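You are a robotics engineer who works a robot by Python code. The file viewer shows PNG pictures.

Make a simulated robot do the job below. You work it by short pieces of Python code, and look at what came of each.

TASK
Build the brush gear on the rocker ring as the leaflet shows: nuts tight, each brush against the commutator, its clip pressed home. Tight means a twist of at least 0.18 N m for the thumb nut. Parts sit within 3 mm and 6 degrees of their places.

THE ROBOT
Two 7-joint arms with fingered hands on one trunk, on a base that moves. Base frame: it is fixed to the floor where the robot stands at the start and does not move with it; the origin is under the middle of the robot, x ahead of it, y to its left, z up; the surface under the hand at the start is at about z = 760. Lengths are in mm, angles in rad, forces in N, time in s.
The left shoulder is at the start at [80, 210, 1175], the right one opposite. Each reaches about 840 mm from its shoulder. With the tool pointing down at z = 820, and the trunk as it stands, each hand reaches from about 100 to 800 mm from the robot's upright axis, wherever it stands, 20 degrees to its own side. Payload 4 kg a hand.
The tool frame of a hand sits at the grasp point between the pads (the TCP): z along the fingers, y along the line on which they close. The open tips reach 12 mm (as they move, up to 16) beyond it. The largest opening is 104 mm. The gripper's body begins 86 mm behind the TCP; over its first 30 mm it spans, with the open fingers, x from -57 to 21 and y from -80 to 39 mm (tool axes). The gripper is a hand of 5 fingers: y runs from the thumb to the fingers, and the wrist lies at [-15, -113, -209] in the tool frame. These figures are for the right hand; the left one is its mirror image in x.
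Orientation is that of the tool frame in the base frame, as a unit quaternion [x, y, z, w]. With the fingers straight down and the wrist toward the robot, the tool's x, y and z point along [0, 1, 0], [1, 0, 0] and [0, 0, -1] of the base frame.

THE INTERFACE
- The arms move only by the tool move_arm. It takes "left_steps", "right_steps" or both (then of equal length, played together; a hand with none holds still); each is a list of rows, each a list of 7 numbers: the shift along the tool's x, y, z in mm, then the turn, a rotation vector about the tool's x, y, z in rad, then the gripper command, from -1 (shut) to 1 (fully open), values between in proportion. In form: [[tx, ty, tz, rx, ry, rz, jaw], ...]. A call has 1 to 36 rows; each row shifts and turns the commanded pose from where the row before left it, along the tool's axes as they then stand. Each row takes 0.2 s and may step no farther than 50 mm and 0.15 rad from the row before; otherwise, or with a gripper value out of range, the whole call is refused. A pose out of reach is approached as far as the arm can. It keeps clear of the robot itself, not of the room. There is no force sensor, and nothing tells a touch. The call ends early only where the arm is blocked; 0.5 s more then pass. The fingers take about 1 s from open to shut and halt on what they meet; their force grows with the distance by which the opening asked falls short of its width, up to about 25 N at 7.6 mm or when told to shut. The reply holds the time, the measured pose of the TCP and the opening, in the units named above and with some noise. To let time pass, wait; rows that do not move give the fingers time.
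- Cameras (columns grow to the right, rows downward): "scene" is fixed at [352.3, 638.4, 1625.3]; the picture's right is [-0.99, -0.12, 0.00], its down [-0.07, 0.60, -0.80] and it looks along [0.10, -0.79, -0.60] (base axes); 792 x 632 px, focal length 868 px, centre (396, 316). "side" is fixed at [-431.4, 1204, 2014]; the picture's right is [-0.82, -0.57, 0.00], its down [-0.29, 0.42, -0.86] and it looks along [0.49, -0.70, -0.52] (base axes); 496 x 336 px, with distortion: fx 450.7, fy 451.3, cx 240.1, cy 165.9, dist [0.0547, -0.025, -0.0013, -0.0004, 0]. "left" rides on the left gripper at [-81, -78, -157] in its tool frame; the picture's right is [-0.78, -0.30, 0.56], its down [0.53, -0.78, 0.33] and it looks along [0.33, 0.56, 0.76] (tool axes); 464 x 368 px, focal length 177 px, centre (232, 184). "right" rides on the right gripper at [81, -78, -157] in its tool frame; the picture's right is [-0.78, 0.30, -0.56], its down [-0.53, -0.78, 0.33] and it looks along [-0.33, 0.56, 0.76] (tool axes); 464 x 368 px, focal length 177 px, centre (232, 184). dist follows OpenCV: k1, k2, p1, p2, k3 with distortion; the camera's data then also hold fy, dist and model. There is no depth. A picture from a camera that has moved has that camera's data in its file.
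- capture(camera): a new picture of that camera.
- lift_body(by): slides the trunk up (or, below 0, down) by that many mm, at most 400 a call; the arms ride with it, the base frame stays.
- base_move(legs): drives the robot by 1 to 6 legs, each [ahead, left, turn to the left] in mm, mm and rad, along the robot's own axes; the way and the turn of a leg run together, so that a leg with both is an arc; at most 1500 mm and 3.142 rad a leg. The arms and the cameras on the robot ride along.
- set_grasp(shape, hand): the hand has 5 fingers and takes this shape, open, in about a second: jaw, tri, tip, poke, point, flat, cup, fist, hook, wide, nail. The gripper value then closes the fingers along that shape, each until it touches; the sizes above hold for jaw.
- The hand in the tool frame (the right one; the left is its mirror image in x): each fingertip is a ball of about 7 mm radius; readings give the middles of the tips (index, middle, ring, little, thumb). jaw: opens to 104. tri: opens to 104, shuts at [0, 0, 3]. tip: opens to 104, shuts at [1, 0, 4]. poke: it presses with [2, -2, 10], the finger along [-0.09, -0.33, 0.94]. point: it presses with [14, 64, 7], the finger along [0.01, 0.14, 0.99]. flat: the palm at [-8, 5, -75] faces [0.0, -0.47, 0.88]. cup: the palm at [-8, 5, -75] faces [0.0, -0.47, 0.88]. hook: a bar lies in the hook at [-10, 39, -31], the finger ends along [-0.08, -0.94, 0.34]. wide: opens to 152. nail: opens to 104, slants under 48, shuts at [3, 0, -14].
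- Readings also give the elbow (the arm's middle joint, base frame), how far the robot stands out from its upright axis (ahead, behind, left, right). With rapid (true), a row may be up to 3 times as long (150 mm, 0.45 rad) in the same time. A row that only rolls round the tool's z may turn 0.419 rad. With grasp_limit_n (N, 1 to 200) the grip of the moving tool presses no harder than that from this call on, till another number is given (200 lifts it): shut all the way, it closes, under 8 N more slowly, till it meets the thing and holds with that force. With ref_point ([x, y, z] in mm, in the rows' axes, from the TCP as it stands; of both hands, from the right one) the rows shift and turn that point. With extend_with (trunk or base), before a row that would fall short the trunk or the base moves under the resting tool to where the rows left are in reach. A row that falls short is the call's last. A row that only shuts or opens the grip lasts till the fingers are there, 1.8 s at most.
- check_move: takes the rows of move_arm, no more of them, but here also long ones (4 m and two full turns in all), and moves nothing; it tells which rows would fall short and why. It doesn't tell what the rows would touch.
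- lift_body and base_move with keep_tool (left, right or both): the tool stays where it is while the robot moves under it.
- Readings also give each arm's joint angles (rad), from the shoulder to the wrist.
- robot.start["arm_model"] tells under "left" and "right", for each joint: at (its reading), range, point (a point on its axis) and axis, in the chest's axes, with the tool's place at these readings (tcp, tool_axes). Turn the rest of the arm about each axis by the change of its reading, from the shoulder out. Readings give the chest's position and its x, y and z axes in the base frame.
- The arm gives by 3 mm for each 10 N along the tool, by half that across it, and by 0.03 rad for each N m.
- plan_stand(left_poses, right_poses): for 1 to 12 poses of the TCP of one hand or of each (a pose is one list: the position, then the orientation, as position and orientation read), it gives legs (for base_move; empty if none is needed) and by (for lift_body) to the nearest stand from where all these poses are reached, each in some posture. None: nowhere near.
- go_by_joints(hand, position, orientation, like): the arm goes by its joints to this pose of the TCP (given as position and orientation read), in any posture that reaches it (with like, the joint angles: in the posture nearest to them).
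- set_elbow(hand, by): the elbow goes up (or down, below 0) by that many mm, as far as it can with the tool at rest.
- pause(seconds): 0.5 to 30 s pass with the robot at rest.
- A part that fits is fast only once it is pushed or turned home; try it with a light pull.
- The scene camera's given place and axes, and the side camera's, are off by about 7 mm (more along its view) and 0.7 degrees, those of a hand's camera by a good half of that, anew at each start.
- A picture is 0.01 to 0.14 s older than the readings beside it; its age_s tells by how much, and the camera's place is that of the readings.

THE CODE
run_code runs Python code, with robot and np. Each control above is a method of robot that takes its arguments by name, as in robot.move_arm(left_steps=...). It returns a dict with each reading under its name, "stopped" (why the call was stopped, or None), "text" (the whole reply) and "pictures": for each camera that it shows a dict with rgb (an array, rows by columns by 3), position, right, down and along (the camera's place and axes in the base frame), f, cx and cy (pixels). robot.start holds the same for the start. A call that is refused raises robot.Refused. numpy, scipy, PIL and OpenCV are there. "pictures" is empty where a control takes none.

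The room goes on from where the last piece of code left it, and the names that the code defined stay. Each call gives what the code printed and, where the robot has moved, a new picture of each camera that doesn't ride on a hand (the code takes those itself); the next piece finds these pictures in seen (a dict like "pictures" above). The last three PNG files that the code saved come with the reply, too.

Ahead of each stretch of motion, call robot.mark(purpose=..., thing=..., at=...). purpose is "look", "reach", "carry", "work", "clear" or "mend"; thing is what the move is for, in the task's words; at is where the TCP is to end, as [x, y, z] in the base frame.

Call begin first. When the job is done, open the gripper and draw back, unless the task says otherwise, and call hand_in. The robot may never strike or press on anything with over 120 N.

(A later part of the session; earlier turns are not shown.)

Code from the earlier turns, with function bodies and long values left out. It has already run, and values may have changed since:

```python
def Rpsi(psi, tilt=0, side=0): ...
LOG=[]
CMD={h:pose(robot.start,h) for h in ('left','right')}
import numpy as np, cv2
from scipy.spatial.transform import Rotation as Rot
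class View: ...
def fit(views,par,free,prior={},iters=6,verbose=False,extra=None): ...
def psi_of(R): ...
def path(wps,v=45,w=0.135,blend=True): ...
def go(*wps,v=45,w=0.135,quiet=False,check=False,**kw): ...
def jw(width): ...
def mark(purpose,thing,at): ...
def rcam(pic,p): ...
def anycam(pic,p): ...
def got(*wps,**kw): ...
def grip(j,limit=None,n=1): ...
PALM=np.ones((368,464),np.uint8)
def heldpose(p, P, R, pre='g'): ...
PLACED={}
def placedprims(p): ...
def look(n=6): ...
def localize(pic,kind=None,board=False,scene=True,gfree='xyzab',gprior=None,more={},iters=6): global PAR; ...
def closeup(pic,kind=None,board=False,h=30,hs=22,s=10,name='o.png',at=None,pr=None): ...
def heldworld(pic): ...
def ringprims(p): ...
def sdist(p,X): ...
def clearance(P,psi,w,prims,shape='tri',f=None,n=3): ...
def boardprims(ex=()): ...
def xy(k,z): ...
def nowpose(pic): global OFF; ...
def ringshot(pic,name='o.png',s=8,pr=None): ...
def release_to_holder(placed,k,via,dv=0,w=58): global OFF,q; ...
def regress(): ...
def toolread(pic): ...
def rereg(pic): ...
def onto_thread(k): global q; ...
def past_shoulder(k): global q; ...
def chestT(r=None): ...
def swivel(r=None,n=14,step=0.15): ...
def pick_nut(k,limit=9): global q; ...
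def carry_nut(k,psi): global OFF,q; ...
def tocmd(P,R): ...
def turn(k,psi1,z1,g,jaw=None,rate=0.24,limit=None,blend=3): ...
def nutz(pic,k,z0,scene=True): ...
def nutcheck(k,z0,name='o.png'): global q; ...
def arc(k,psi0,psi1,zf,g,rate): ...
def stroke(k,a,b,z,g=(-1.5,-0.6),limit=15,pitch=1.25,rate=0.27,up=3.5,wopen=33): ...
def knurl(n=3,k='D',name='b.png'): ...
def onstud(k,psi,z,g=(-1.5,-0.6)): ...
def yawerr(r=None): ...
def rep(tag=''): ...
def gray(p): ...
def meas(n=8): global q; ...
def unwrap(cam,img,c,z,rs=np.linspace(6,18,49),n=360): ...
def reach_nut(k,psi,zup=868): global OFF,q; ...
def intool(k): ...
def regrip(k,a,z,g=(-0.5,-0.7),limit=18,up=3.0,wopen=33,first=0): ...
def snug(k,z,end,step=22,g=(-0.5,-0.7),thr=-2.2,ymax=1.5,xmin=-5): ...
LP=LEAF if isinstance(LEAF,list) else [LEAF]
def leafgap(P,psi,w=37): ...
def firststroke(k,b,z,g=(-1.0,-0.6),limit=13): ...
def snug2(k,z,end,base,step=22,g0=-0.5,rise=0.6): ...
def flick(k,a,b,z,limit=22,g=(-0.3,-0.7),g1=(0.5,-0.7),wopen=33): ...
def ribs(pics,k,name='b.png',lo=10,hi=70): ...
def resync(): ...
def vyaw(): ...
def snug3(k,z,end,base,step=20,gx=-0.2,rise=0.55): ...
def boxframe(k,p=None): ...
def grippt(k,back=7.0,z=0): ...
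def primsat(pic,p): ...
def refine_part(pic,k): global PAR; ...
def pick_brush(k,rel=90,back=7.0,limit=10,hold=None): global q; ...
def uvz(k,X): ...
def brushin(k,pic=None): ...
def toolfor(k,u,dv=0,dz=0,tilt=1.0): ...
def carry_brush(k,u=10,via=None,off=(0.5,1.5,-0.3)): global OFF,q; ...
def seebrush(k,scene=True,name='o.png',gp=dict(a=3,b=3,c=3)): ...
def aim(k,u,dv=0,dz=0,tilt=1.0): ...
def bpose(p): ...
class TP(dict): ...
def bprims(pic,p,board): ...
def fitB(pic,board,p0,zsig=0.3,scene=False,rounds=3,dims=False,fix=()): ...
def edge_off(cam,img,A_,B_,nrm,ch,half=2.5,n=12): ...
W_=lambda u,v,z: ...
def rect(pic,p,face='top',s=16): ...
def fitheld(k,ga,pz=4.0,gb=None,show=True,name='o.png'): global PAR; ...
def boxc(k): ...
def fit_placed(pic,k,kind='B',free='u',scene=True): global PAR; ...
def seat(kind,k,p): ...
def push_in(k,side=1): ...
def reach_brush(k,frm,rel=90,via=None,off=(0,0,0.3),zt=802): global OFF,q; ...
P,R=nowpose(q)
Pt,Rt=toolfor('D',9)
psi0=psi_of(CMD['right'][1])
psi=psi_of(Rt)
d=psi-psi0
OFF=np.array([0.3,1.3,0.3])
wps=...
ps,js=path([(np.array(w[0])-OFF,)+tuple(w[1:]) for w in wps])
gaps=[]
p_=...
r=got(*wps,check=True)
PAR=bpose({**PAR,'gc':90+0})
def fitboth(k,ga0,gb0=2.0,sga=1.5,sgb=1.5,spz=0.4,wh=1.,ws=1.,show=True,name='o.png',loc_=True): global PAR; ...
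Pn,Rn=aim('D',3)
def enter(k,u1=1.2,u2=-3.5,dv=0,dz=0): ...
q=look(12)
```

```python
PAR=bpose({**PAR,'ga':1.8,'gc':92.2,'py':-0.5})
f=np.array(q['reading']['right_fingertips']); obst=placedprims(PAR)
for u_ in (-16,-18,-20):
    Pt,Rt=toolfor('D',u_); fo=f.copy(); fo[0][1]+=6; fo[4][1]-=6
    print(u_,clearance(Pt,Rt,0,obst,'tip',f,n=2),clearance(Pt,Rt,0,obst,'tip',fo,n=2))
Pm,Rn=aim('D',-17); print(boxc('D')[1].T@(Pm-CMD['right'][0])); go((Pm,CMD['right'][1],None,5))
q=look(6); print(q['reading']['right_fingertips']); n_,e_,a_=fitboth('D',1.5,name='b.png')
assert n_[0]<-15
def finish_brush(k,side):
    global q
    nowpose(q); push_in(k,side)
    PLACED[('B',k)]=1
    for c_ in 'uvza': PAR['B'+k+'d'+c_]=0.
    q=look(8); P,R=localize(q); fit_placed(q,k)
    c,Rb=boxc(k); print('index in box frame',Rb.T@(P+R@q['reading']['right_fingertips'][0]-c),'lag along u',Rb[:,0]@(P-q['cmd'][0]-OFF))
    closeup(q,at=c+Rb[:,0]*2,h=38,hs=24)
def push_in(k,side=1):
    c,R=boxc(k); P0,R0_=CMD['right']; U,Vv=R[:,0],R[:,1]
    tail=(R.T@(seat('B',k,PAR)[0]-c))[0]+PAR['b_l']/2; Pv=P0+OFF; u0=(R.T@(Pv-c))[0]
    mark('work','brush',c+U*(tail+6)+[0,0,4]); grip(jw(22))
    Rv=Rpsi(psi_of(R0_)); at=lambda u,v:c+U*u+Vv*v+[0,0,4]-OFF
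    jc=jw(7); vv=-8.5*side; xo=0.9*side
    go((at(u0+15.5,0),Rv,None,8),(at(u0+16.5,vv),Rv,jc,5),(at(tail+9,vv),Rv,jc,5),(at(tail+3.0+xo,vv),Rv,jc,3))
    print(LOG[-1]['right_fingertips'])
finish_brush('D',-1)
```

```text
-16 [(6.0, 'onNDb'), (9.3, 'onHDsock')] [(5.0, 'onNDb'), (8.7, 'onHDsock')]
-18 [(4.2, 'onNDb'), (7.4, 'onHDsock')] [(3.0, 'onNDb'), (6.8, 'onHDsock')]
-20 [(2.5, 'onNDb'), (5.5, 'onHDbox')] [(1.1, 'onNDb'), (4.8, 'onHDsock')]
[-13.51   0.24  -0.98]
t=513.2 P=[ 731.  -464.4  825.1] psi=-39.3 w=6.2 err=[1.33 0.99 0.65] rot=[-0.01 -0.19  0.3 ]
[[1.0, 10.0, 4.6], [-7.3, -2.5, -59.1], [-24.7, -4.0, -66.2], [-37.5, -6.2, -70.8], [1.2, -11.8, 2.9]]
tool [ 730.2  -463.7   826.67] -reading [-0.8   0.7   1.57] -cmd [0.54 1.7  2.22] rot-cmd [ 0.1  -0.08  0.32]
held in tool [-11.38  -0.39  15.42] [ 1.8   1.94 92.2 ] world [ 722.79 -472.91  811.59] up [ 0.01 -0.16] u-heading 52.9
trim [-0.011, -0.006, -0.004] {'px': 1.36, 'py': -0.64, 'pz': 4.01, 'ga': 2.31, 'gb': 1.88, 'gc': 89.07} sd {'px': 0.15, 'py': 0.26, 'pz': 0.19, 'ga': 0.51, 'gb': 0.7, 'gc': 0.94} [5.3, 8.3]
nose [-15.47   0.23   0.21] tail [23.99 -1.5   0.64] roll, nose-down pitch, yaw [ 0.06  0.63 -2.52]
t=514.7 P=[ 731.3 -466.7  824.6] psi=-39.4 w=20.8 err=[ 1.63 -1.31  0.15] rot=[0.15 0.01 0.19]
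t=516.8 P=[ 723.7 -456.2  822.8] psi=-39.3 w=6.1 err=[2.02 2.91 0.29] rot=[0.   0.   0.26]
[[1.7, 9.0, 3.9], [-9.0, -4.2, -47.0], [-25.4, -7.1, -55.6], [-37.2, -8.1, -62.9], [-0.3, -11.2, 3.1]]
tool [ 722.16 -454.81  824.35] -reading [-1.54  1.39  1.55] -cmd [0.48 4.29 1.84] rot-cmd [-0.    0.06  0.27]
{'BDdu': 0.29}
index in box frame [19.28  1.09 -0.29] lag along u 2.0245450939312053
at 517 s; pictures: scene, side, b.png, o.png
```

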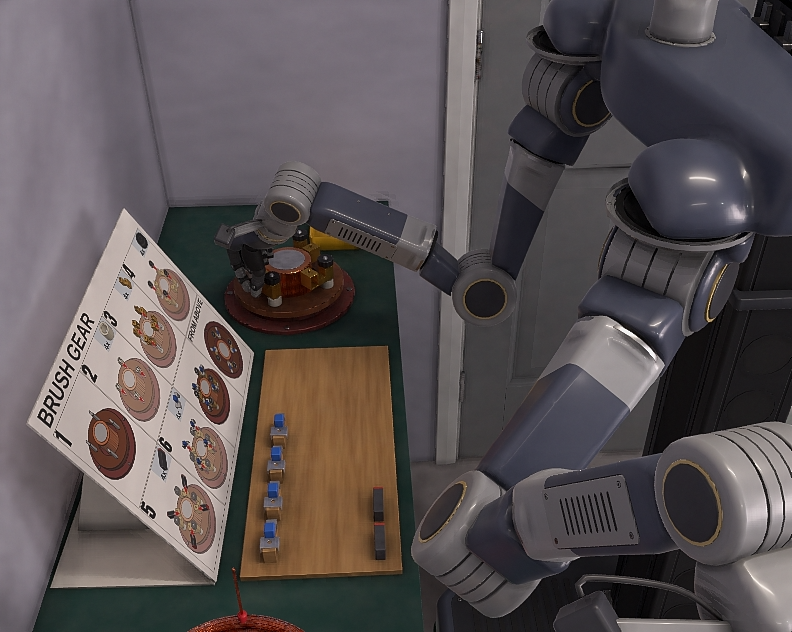

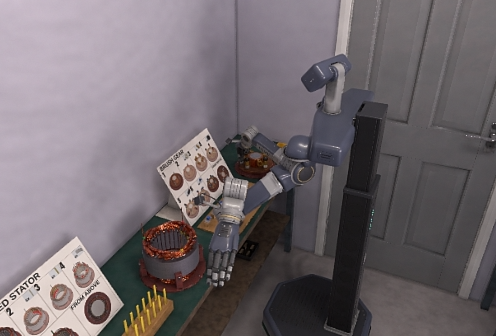

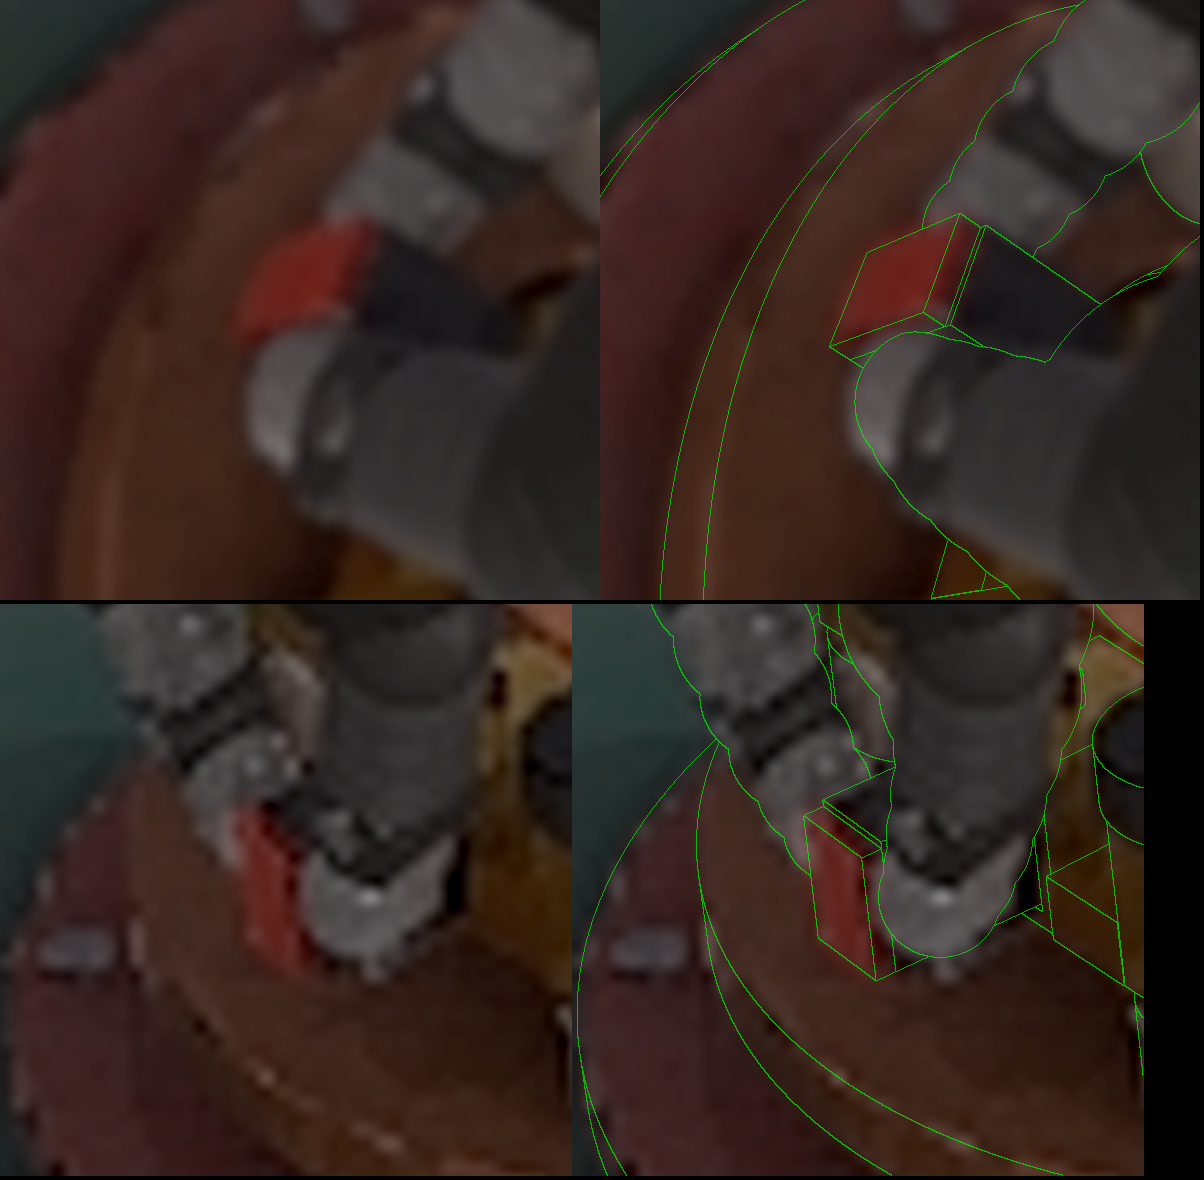

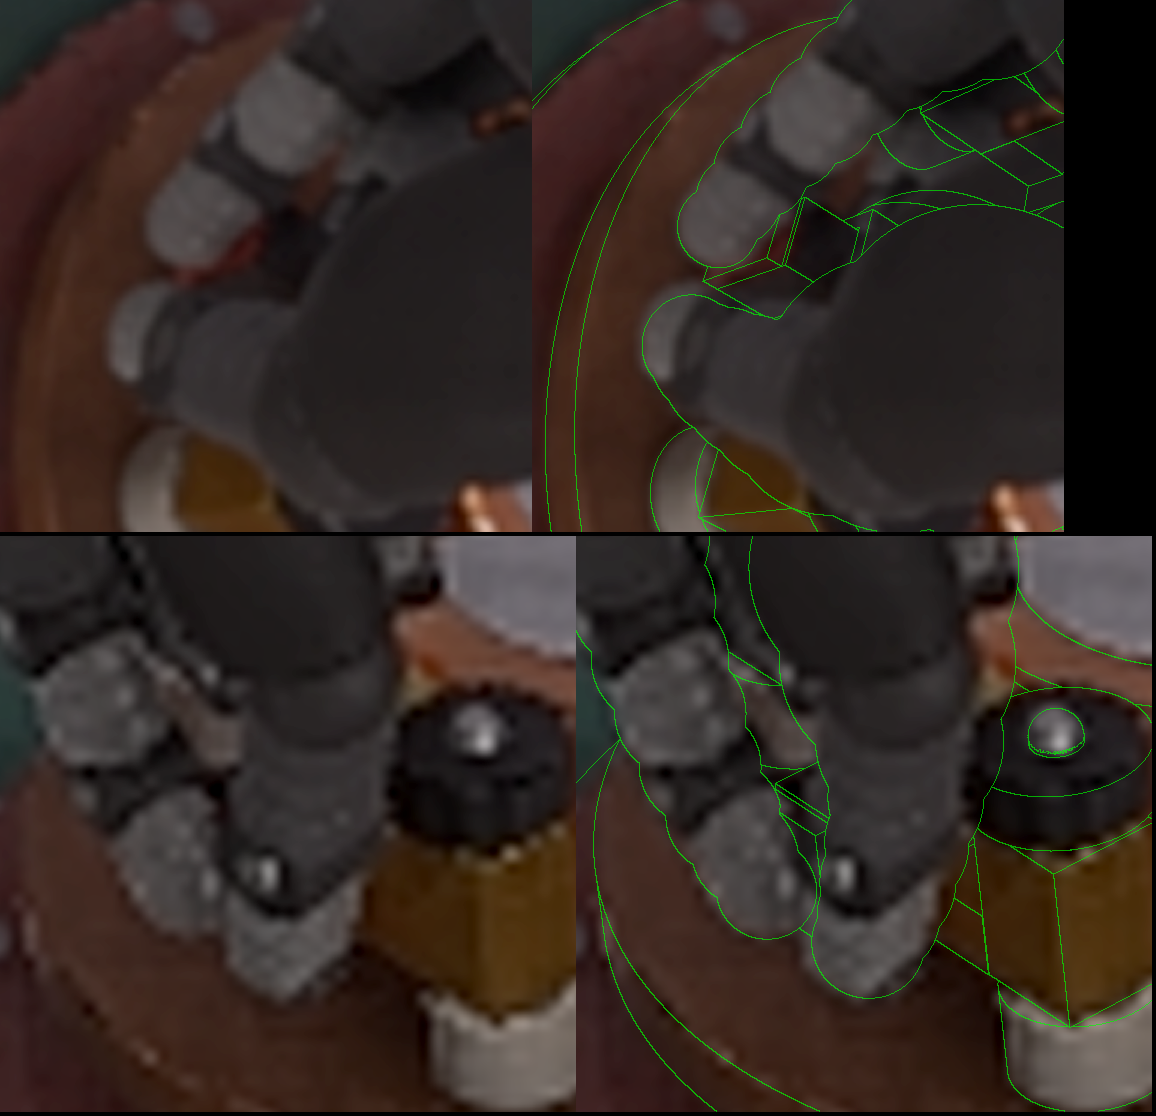

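```python
resync()
reach_brush('B2','D',rel=90,via=(610,-290,872),off=(-0.6,-0.6,0.6))
print(LOG[-1]['right_elbow'])
closeup(q,board=True,at=xy('B2',780),h=40,hs=28)
ringshot(q['scene'],name='b.png')
```

```text
resync [-0.39 -0.58 -0.3 ] [-0.05 -0.   -0.03] 0.3 14
leaflet gap 46.7
clearance at grasp [(44.6, 'B1red'), (47.4, 'B1body')]
t=520.4 P=[467.4 -87.9 802.5] psi=8.4 w=24.6 err=[-1.01  1.45  1.1 ] rot=[ 0.05  0.41 -0.22]
[-1.143, 0.344, 0.038, 1.59, -0.583, -1.611, 1.004]
tool [466.86 -89.15 801.94] -reading [-0.54 -1.25 -0.56] -cmd [-1.55  0.19  0.54] rot-cmd [-0.03  0.33 -0.16]
[274.0, -384.4, 888.6]
at 520 s; pictures: scene, side, o.png, b.png
```

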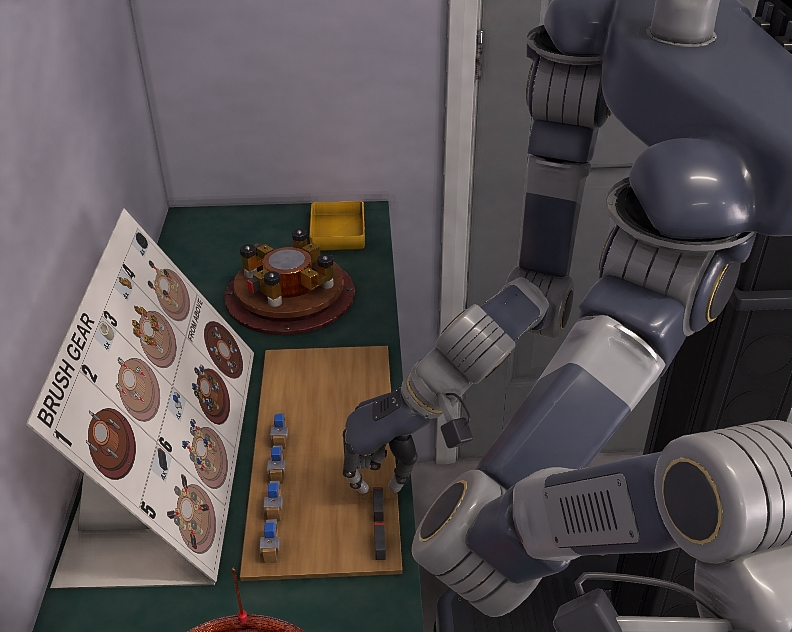

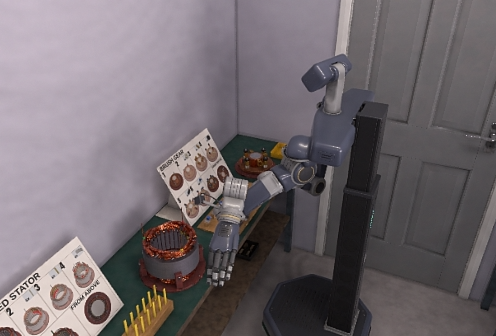

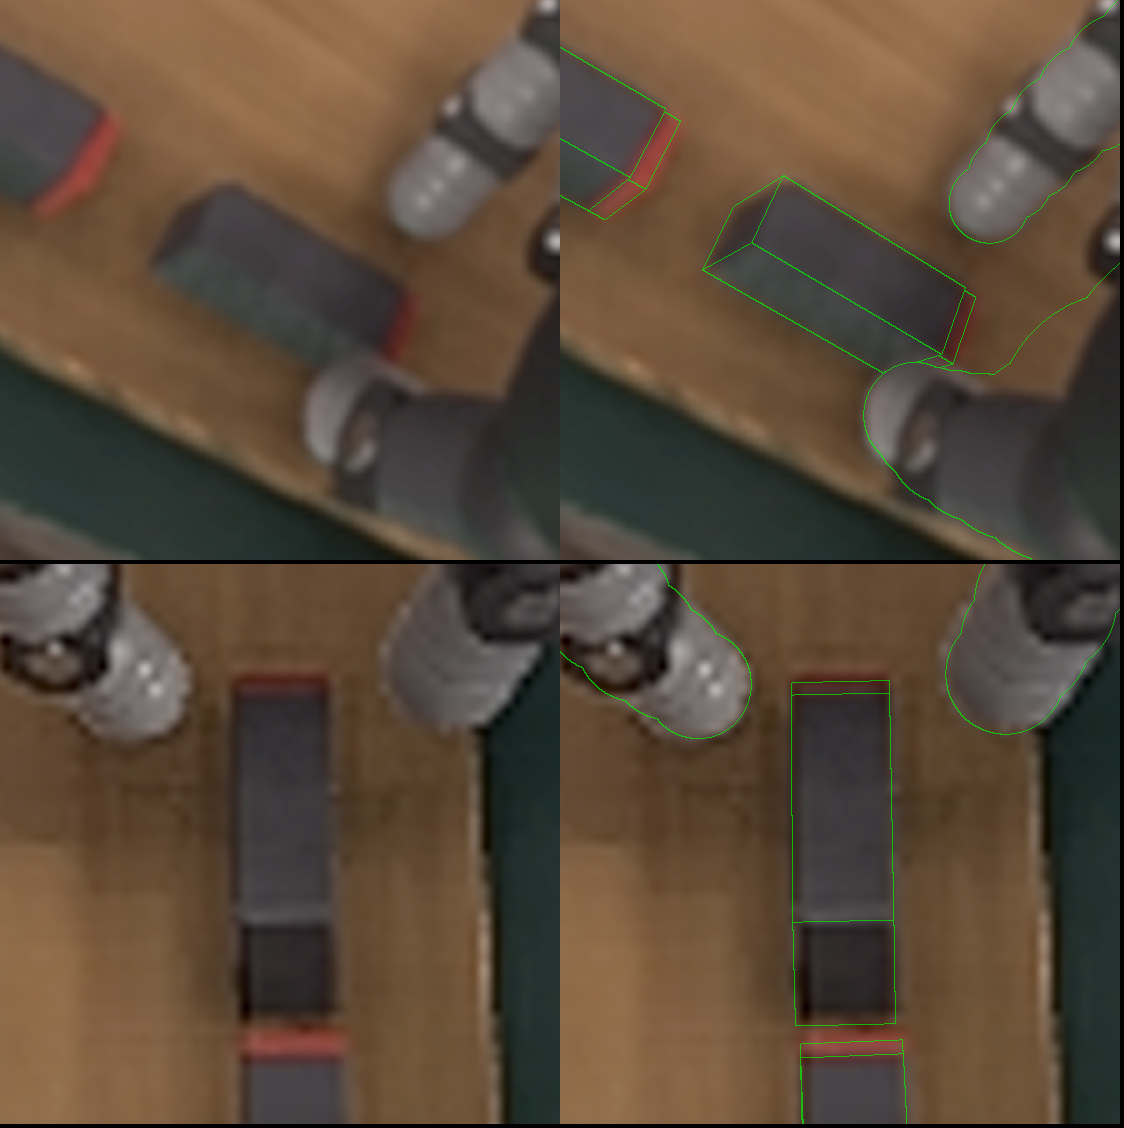

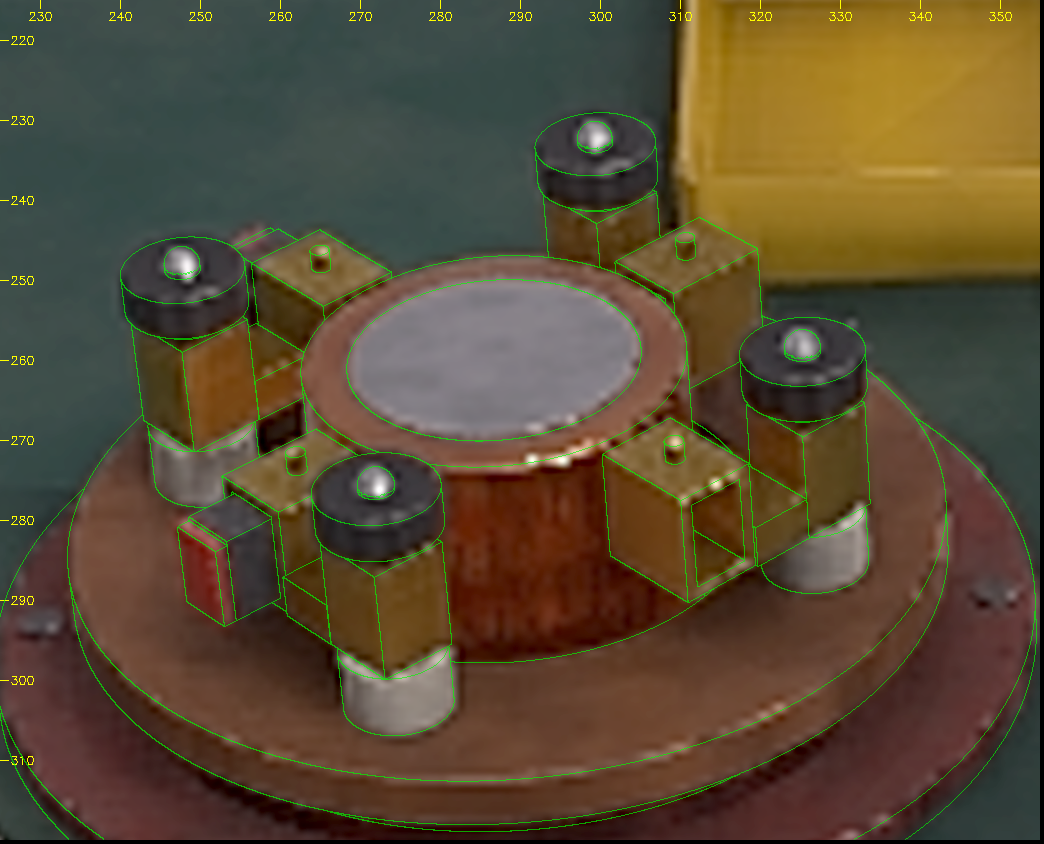

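```python
def take_and_carry(kb,k,via,off=(0.3,1.5,0.0),u=9):
    global PAR,q,OFF
    pick_brush(kb); closeup(q,'B',board=True,at=heldworld(q)[0]+[0,0,10],h=36,hs=26,name='b.png')
    assert abs(PAR['gc']+90)<6 and 3<q['reading']['right_width']<9
    PAR.update(pu_=12.75,ph_=PAR['gz']-4.0,px=PAR['gx']-12.75,py=-0.7,pz=4.,ga=-1.5,gb=2.3,gc=-90.5); PAR=bpose(PAR)
    P,R=nowpose(q); Pt,Rt=toolfor(k,u); mark('carry','brush',toolfor(k,-17)[0]); psi0=psi_of(CMD['right'][1]); psi=psi_of(Rt); d=psi-psi0
    Ps=P-OFF+np.array(off); OFF=np.array(off,float); via=np.array(via,float); top=Pt.copy(); top[2]=876; m2=via+(top-via)*0.85
    wps=[(Ps+[0,0,8],psi0,None,8),(Ps+[2,-8,30],psi0+np.sign(d)*3,None,22),(via,psi0+0.5*d,None,38),(m2,psi0+0.93*d,None,36),(Pt+[0,0,30],Rt,None,24),(Pt+[0,0,8],Rt,None,22),(Pt,Rt,None,8)]
    ps,js=path([(np.array(w[0])-OFF,)+tuple(w[1:]) for w in wps]); gaps=[]
    for p_,R_ in ps:
        t_,Rp=heldpose(PAR,p_+OFF,R_); X=np.array([t_+Rp@[a,b,0] for a in (-19.7,0,19.7) for b in (-6,6)])
        gaps.append(min(sdist(o,X).min() for o in placedprims(PAR)+boardprims()+LP+ringprims(PAR)))
    print(len(ps),'brush gap',np.round(gaps)); assert min(gaps)>6
    r=got(*wps,check=True); print(r['right_fingertips'],r['right_joint angles'])
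    q=look(10); f=q['reading']['right_fingertips']
    PAR=bpose({**PAR,'gc':-90-np.degrees((f[4][0]-f[0][0])/22)})
take_and_carry('B2','B',via=(545,-380,874))
fitheld('B',-1.5)
```

```text
B2 [0.04, -0.39, 0.55]
t=521.4 P=[470.2 -91.1 785.8] psi=9.4 w=24.6 err=[ 0.63 -0.19  1.34] rot=[-0.17  0.15  0.04]
t=522.9 P=[470.  -90.8 785. ] psi=9.4 w=10.6 err=[0.43 0.11 0.54] rot=[-0.17  0.15  0.04]
[[1.3, 8.9, 4.5], [-8.8, -3.0, -52.0], [-24.5, -7.6, -61.1], [-36.5, -7.6, -65.8], [0.2, -12.9, 1.7]]
tool [469.36 -92.16 785.91] -reading [-0.64 -1.36  0.91] -cmd [-0.21 -1.25  1.45] rot-cmd [-0.17  0.05  0.03]
expected [14.83 -1.02 15.13] -90.1817715794119
tool [469.42 -92.17 785.89] -reading [-0.58 -1.37  0.89] -cmd [-0.16 -1.26  1.43] rot-cmd [-0.18  0.06  0.04]
held in tool [14.44 -2.05 15.13] [  0.     0.   -87.18] world [465.01 -78.3  770.72] up [0.06 0.18] u-heading -77.8
Traceback (most recent call last):
  File "code146", line 18, in <module>
    take_and_carry('B2','B',via=(545,-380,874))
    ~~~~~~~~~~~~~~^^^^^^^^^^^^^^^^^^^^^^^^^^^^^
  File "code146", line 5, in take_and_carry
    assert abs(PAR['gc']+90)<6 and 3<q['reading']['right_width']<9
           ^^^^^^^^^^^^^^^^^^^^^^^^^^^^^^^^^^^^^^^^^^^^^^^^^^^^^^^
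AssertionError
at 523 s; pictures: scene, side, b.png
```

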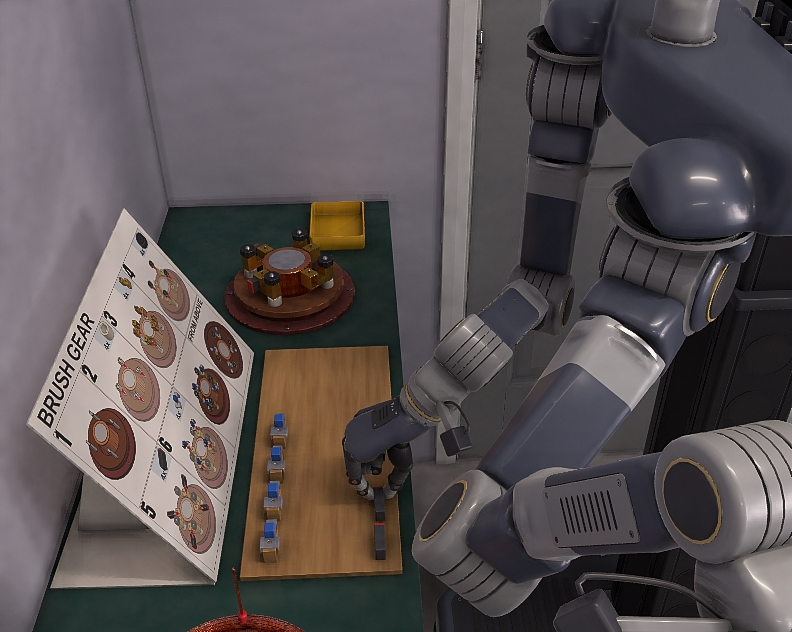

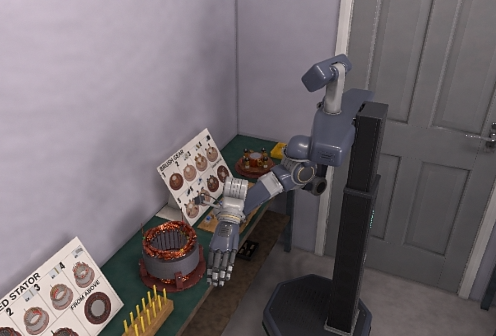

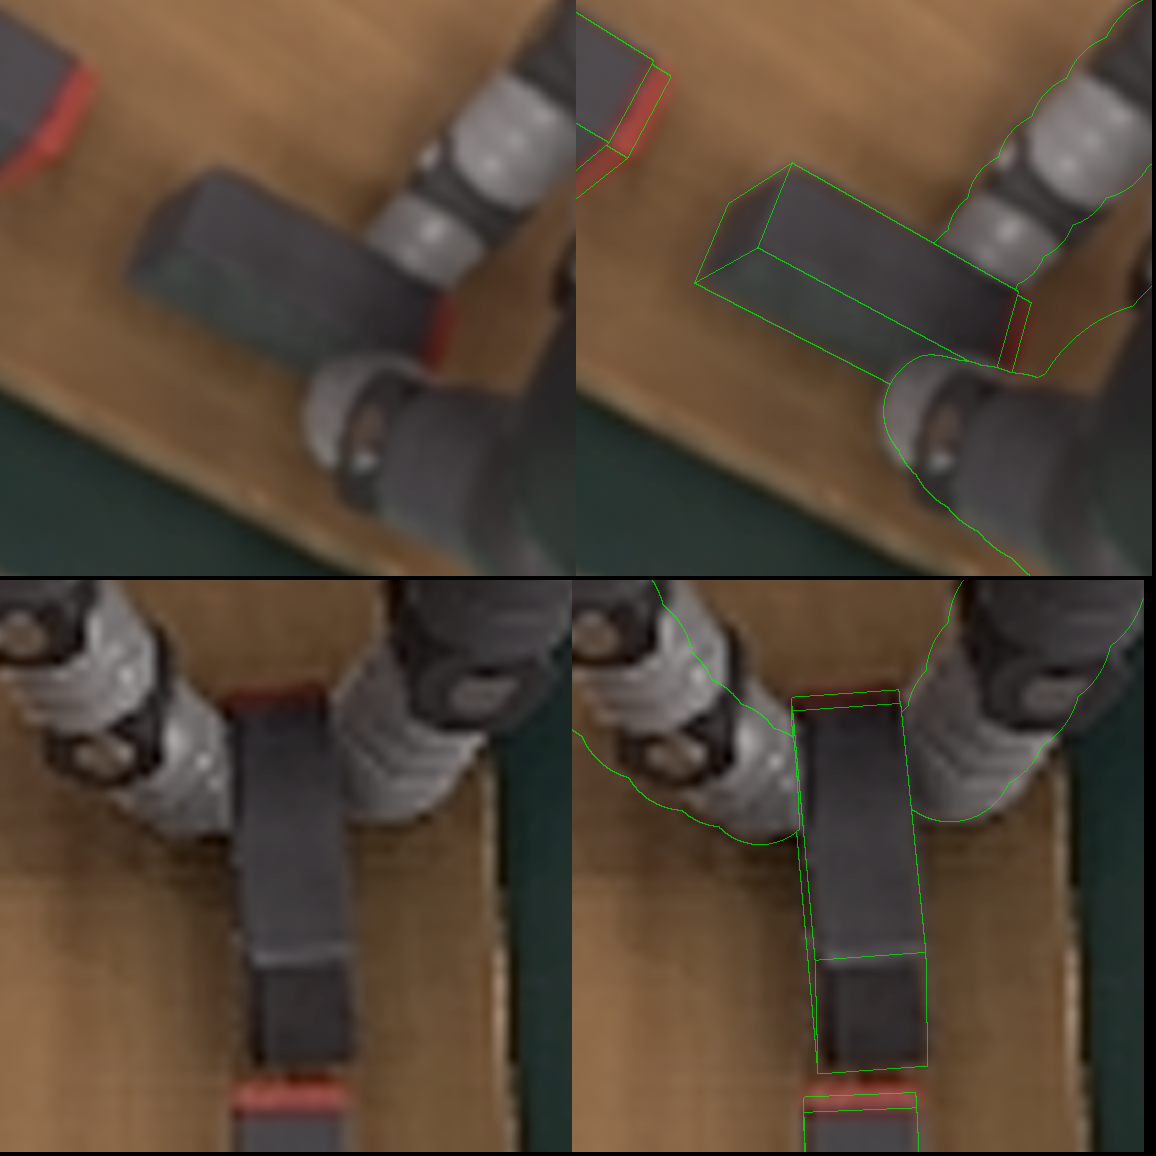

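```python
def carry_b(k,via,off=(0.3,1.5,0.0),u=9):
    global PAR,q,OFF
    PAR.update(pu_=PAR['gx']-0.6,ph_=PAR['gz']-4.0,px=0.6,py=-0.9,pz=4.,ga=-1.5,gb=2.3,gc=-90.); PAR=bpose(PAR)
    P,R=nowpose(q); Pt,Rt=toolfor(k,u); mark('carry','brush',toolfor(k,-17)[0]); psi0=psi_of(CMD['right'][1]); psi=psi_of(Rt); d=psi-psi0
    Ps=P-OFF+np.array(off); OFF=np.array(off,float); via=np.array(via,float); top=Pt.copy(); top[2]=876; m2=via+(top-via)*0.85
    wps=[(Ps+[0,0,8],psi0,None,8),(Ps+[2,-8,30],psi0+np.sign(d)*3,None,22),(via,psi0+0.5*d,None,38),(m2,psi0+0.93*d,None,36),(Pt+[0,0,30],Rt,None,24),(Pt+[0,0,8],Rt,None,22),(Pt,Rt,None,8)]
    ps,js=path([(np.array(w[0])-OFF,)+tuple(w[1:]) for w in wps]); gaps=[]
    for p_,R_ in ps:
        t_,Rp=heldpose(PAR,p_+OFF,R_); X=np.array([t_+Rp@[a,b,0] for a in (-19.7,0,19.7) for b in (-6,6)])
        gaps.append(min(sdist(o,X).min() for o in placedprims(PAR)+boardprims()+LP+ringprims(PAR)))
    print(len(ps),'brush gap',np.round(gaps)); assert min(gaps)>6
    r=got(*wps,check=True); print(r['right_fingertips'],r['right_joint angles'],r['right_width'])
    q=look(10); f=q['reading']['right_fingertips']
    PAR=bpose({**PAR,'gc':-90-np.degrees((f[4][0]-f[0][0])/22)})
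carry_b('B',via=(545,-380,874))
fitheld('B',-1.5)
```

```text
20 brush gap [ 16.  24.  58.  95. 102.  98. 100. 111. 131. 125. 101.  74.  43.  21.   9.  18.  18.  11.   9.   9.]
t=527.4 P=[ 619.1 -620.8  826.1] psi=-36.4 w=10.5 err=[ 1.18 -1.19 -0.2 ] rot=[-0.04  0.33 -0.13]
[[1.3, 8.9, 4.5], [-9.0, -2.1, -58.0], [-24.4, -4.7, -65.6], [-36.9, -4.8, -69.9], [0.2, -12.9, 1.7]] [-0.213, 0.162, 0.836, 1.934, -0.195, -1.358, 0.124] 10.5
tool [ 618.54 -618.7   826.03] -reading [-0.56  2.1  -0.07] -cmd [ 0.62  0.91 -0.27] rot-cmd [-0.17  0.57 -0.09]
held in tool [14.13 -2.05 15.45] [ -1.5    2.3  -87.14] world [ 625.85 -606.19  810.77] up [0.57 0.17] u-heading -123.4
q164 {'px': 1.21, 'py': -1.14, 'gb': 0.97, 'gc': -87.79} sd {'gb': 1.12} [5.0]
nose [ 8.74 -0.87 -0.56] tail [48.21  0.59 -0.21] roll, nose-down pitch, yaw [0.96 0.51 2.11]
at 527 s; pictures: scene, side, o.png
```

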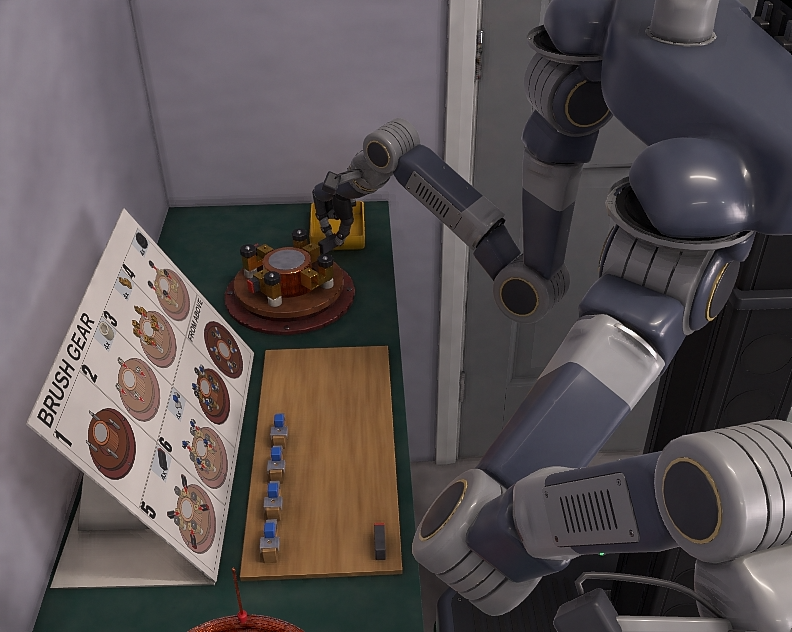

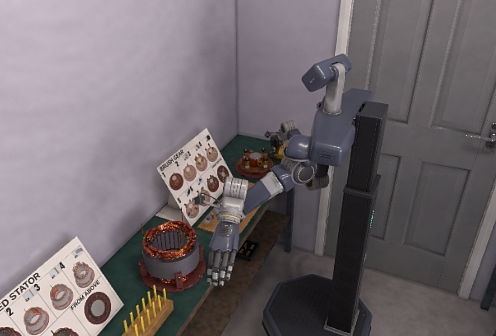

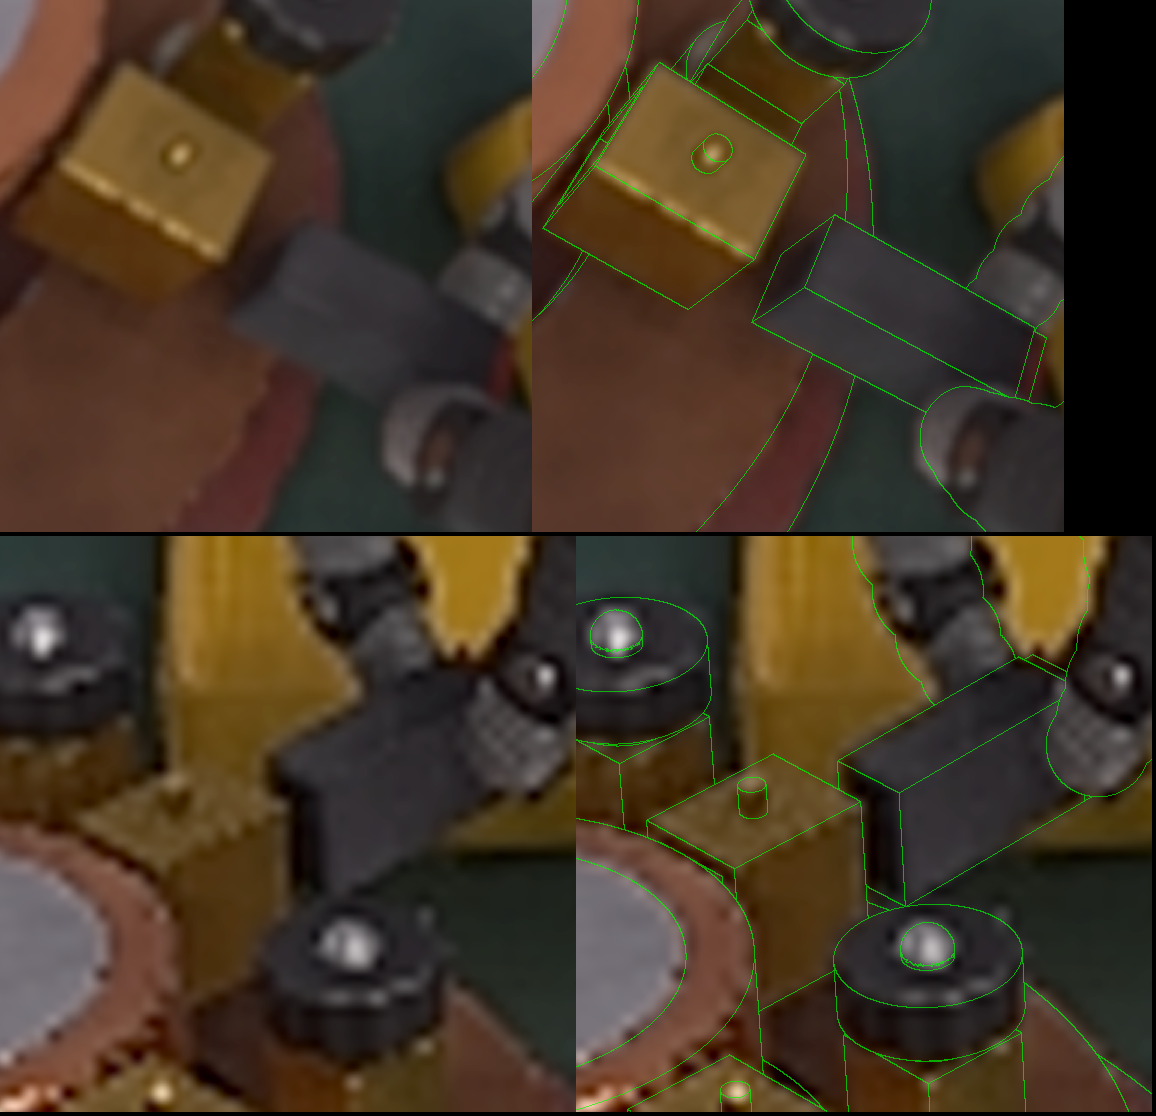

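```python
fitboth('B',-1.2,gb0=2.0,sga=1.0,show=False,loc_=False)
Pn,Rn=aim('B',2.6); print(boxc('B')[1].T@(Pn-CMD['right'][0]),np.degrees(Rot.from_matrix(Rn@CMD['right'][1].T).as_rotvec()))
go((Pn,Rn,None,3.5),w=0.05)
q=look(12); print(q['reading']['right_fingertips']); fitboth('B',-1.2,gb0=2.0,sga=1.0,name='b.png')
enter('B')
q=look(10); print(q['reading']['right_fingertips']); fitboth('B',PAR['ga'],gb0=PAR['gb'],sga=1.0)
```

```text
trim [0.003, 0.005, -0.002] {'px': 1.35, 'py': -1.03, 'pz': 3.84, 'ga': -1.2, 'gb': 1.75, 'gc': -87.6} sd {'px': 0.15, 'py': 0.23, 'pz': 0.16, 'ga': 0.33, 'gb': 0.6, 'gc': 0.49} [5.1, 15.5]
nose [ 8.61 -0.91 -0.2 ] tail [48.07  0.69 -0.08] roll, nose-down pitch, yaw [0.19 0.18 2.31]
[-5.93 -0.49  0.09] [ 0.25  0.05 -2.32]
t=528.2 P=[ 621.7 -614.6  826.4] psi=-38.7 w=9.2 err=[ 0.67 -0.06  0.01] rot=[-0.08 -0.03 -0.12]
[[1.3, 8.9, 4.5], [-9.0, -2.1, -58.0], [-24.4, -4.7, -65.6], [-36.9, -4.8, -69.9], [1.0, -13.4, 1.6]]
tool [ 621.1  -612.84  826.25] -reading [-0.6   1.76 -0.15] -cmd [ 0.07  1.7  -0.13] rot-cmd [-0.14  0.21 -0.02]
held in tool [14.95 -1.96 15.23] [ -1.2    1.75 -87.6 ] world [ 629.54 -599.97  811.34] up [-0.36 -0.01] u-heading -126.2
trim [0.001, 0.003, 0.002] {'px': 0.64, 'py': -0.26, 'pz': 3.82, 'ga': -0.76, 'gb': 1.93, 'gc': -89.57} sd {'px': 0.18, 'py': 0.31, 'pz': 0.17, 'ga': 0.36, 'gb': 0.63, 'gc': 0.73} [5.3, 17.8]
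nose [3.01 0.97 0.56] tail [42.49 -0.35  0.09] roll, nose-down pitch, yaw [ 0.11 -0.67 -1.9 ]
step [-1.86  0.18 -0.16] [-0.47  0.49  1.9 ]
t=529.3 P=[ 626.1 -610.2  826.3] psi=-36.6 w=8.8 err=[ 1.04 -0.84  0.07] rot=[0.2  0.05 0.02]
[[1.3, 8.9, 4.5], [-9.0, -2.1, -58.0], [-24.4, -4.7, -65.6], [-36.9, -4.8, -69.9], [0.1, -13.6, 2.2]]
tool [ 625.8  -608.71  826.21] -reading [-0.3   1.49 -0.09] -cmd [ 0.74  0.65 -0.02] rot-cmd [0.05 0.24 0.02]
held in tool [14.34 -0.74 15.12] [ -0.76   1.93 -89.57] world [ 634.27 -596.85  811.29] up [ 0.04 -0.19] u-heading -126.2
trim [0.003, 0.004, -0.005] {'px': 0.56, 'py': 0.18, 'pz': 4.0, 'ga': -0.86, 'gb': 1.9, 'gc': -86.3} sd {'px': 0.24, 'py': 0.35, 'pz': 0.18, 'ga': 0.47, 'gb': 0.65, 'gc': 1.09} [6.1, 18.1]
nose [-2.92 -0.35 -0.04] tail [36.52  1.94 -0.06] roll, nose-down pitch, yaw [-0.11 -0.04  3.32]
at 529 s; pictures: scene, side, b.png, o.png
```

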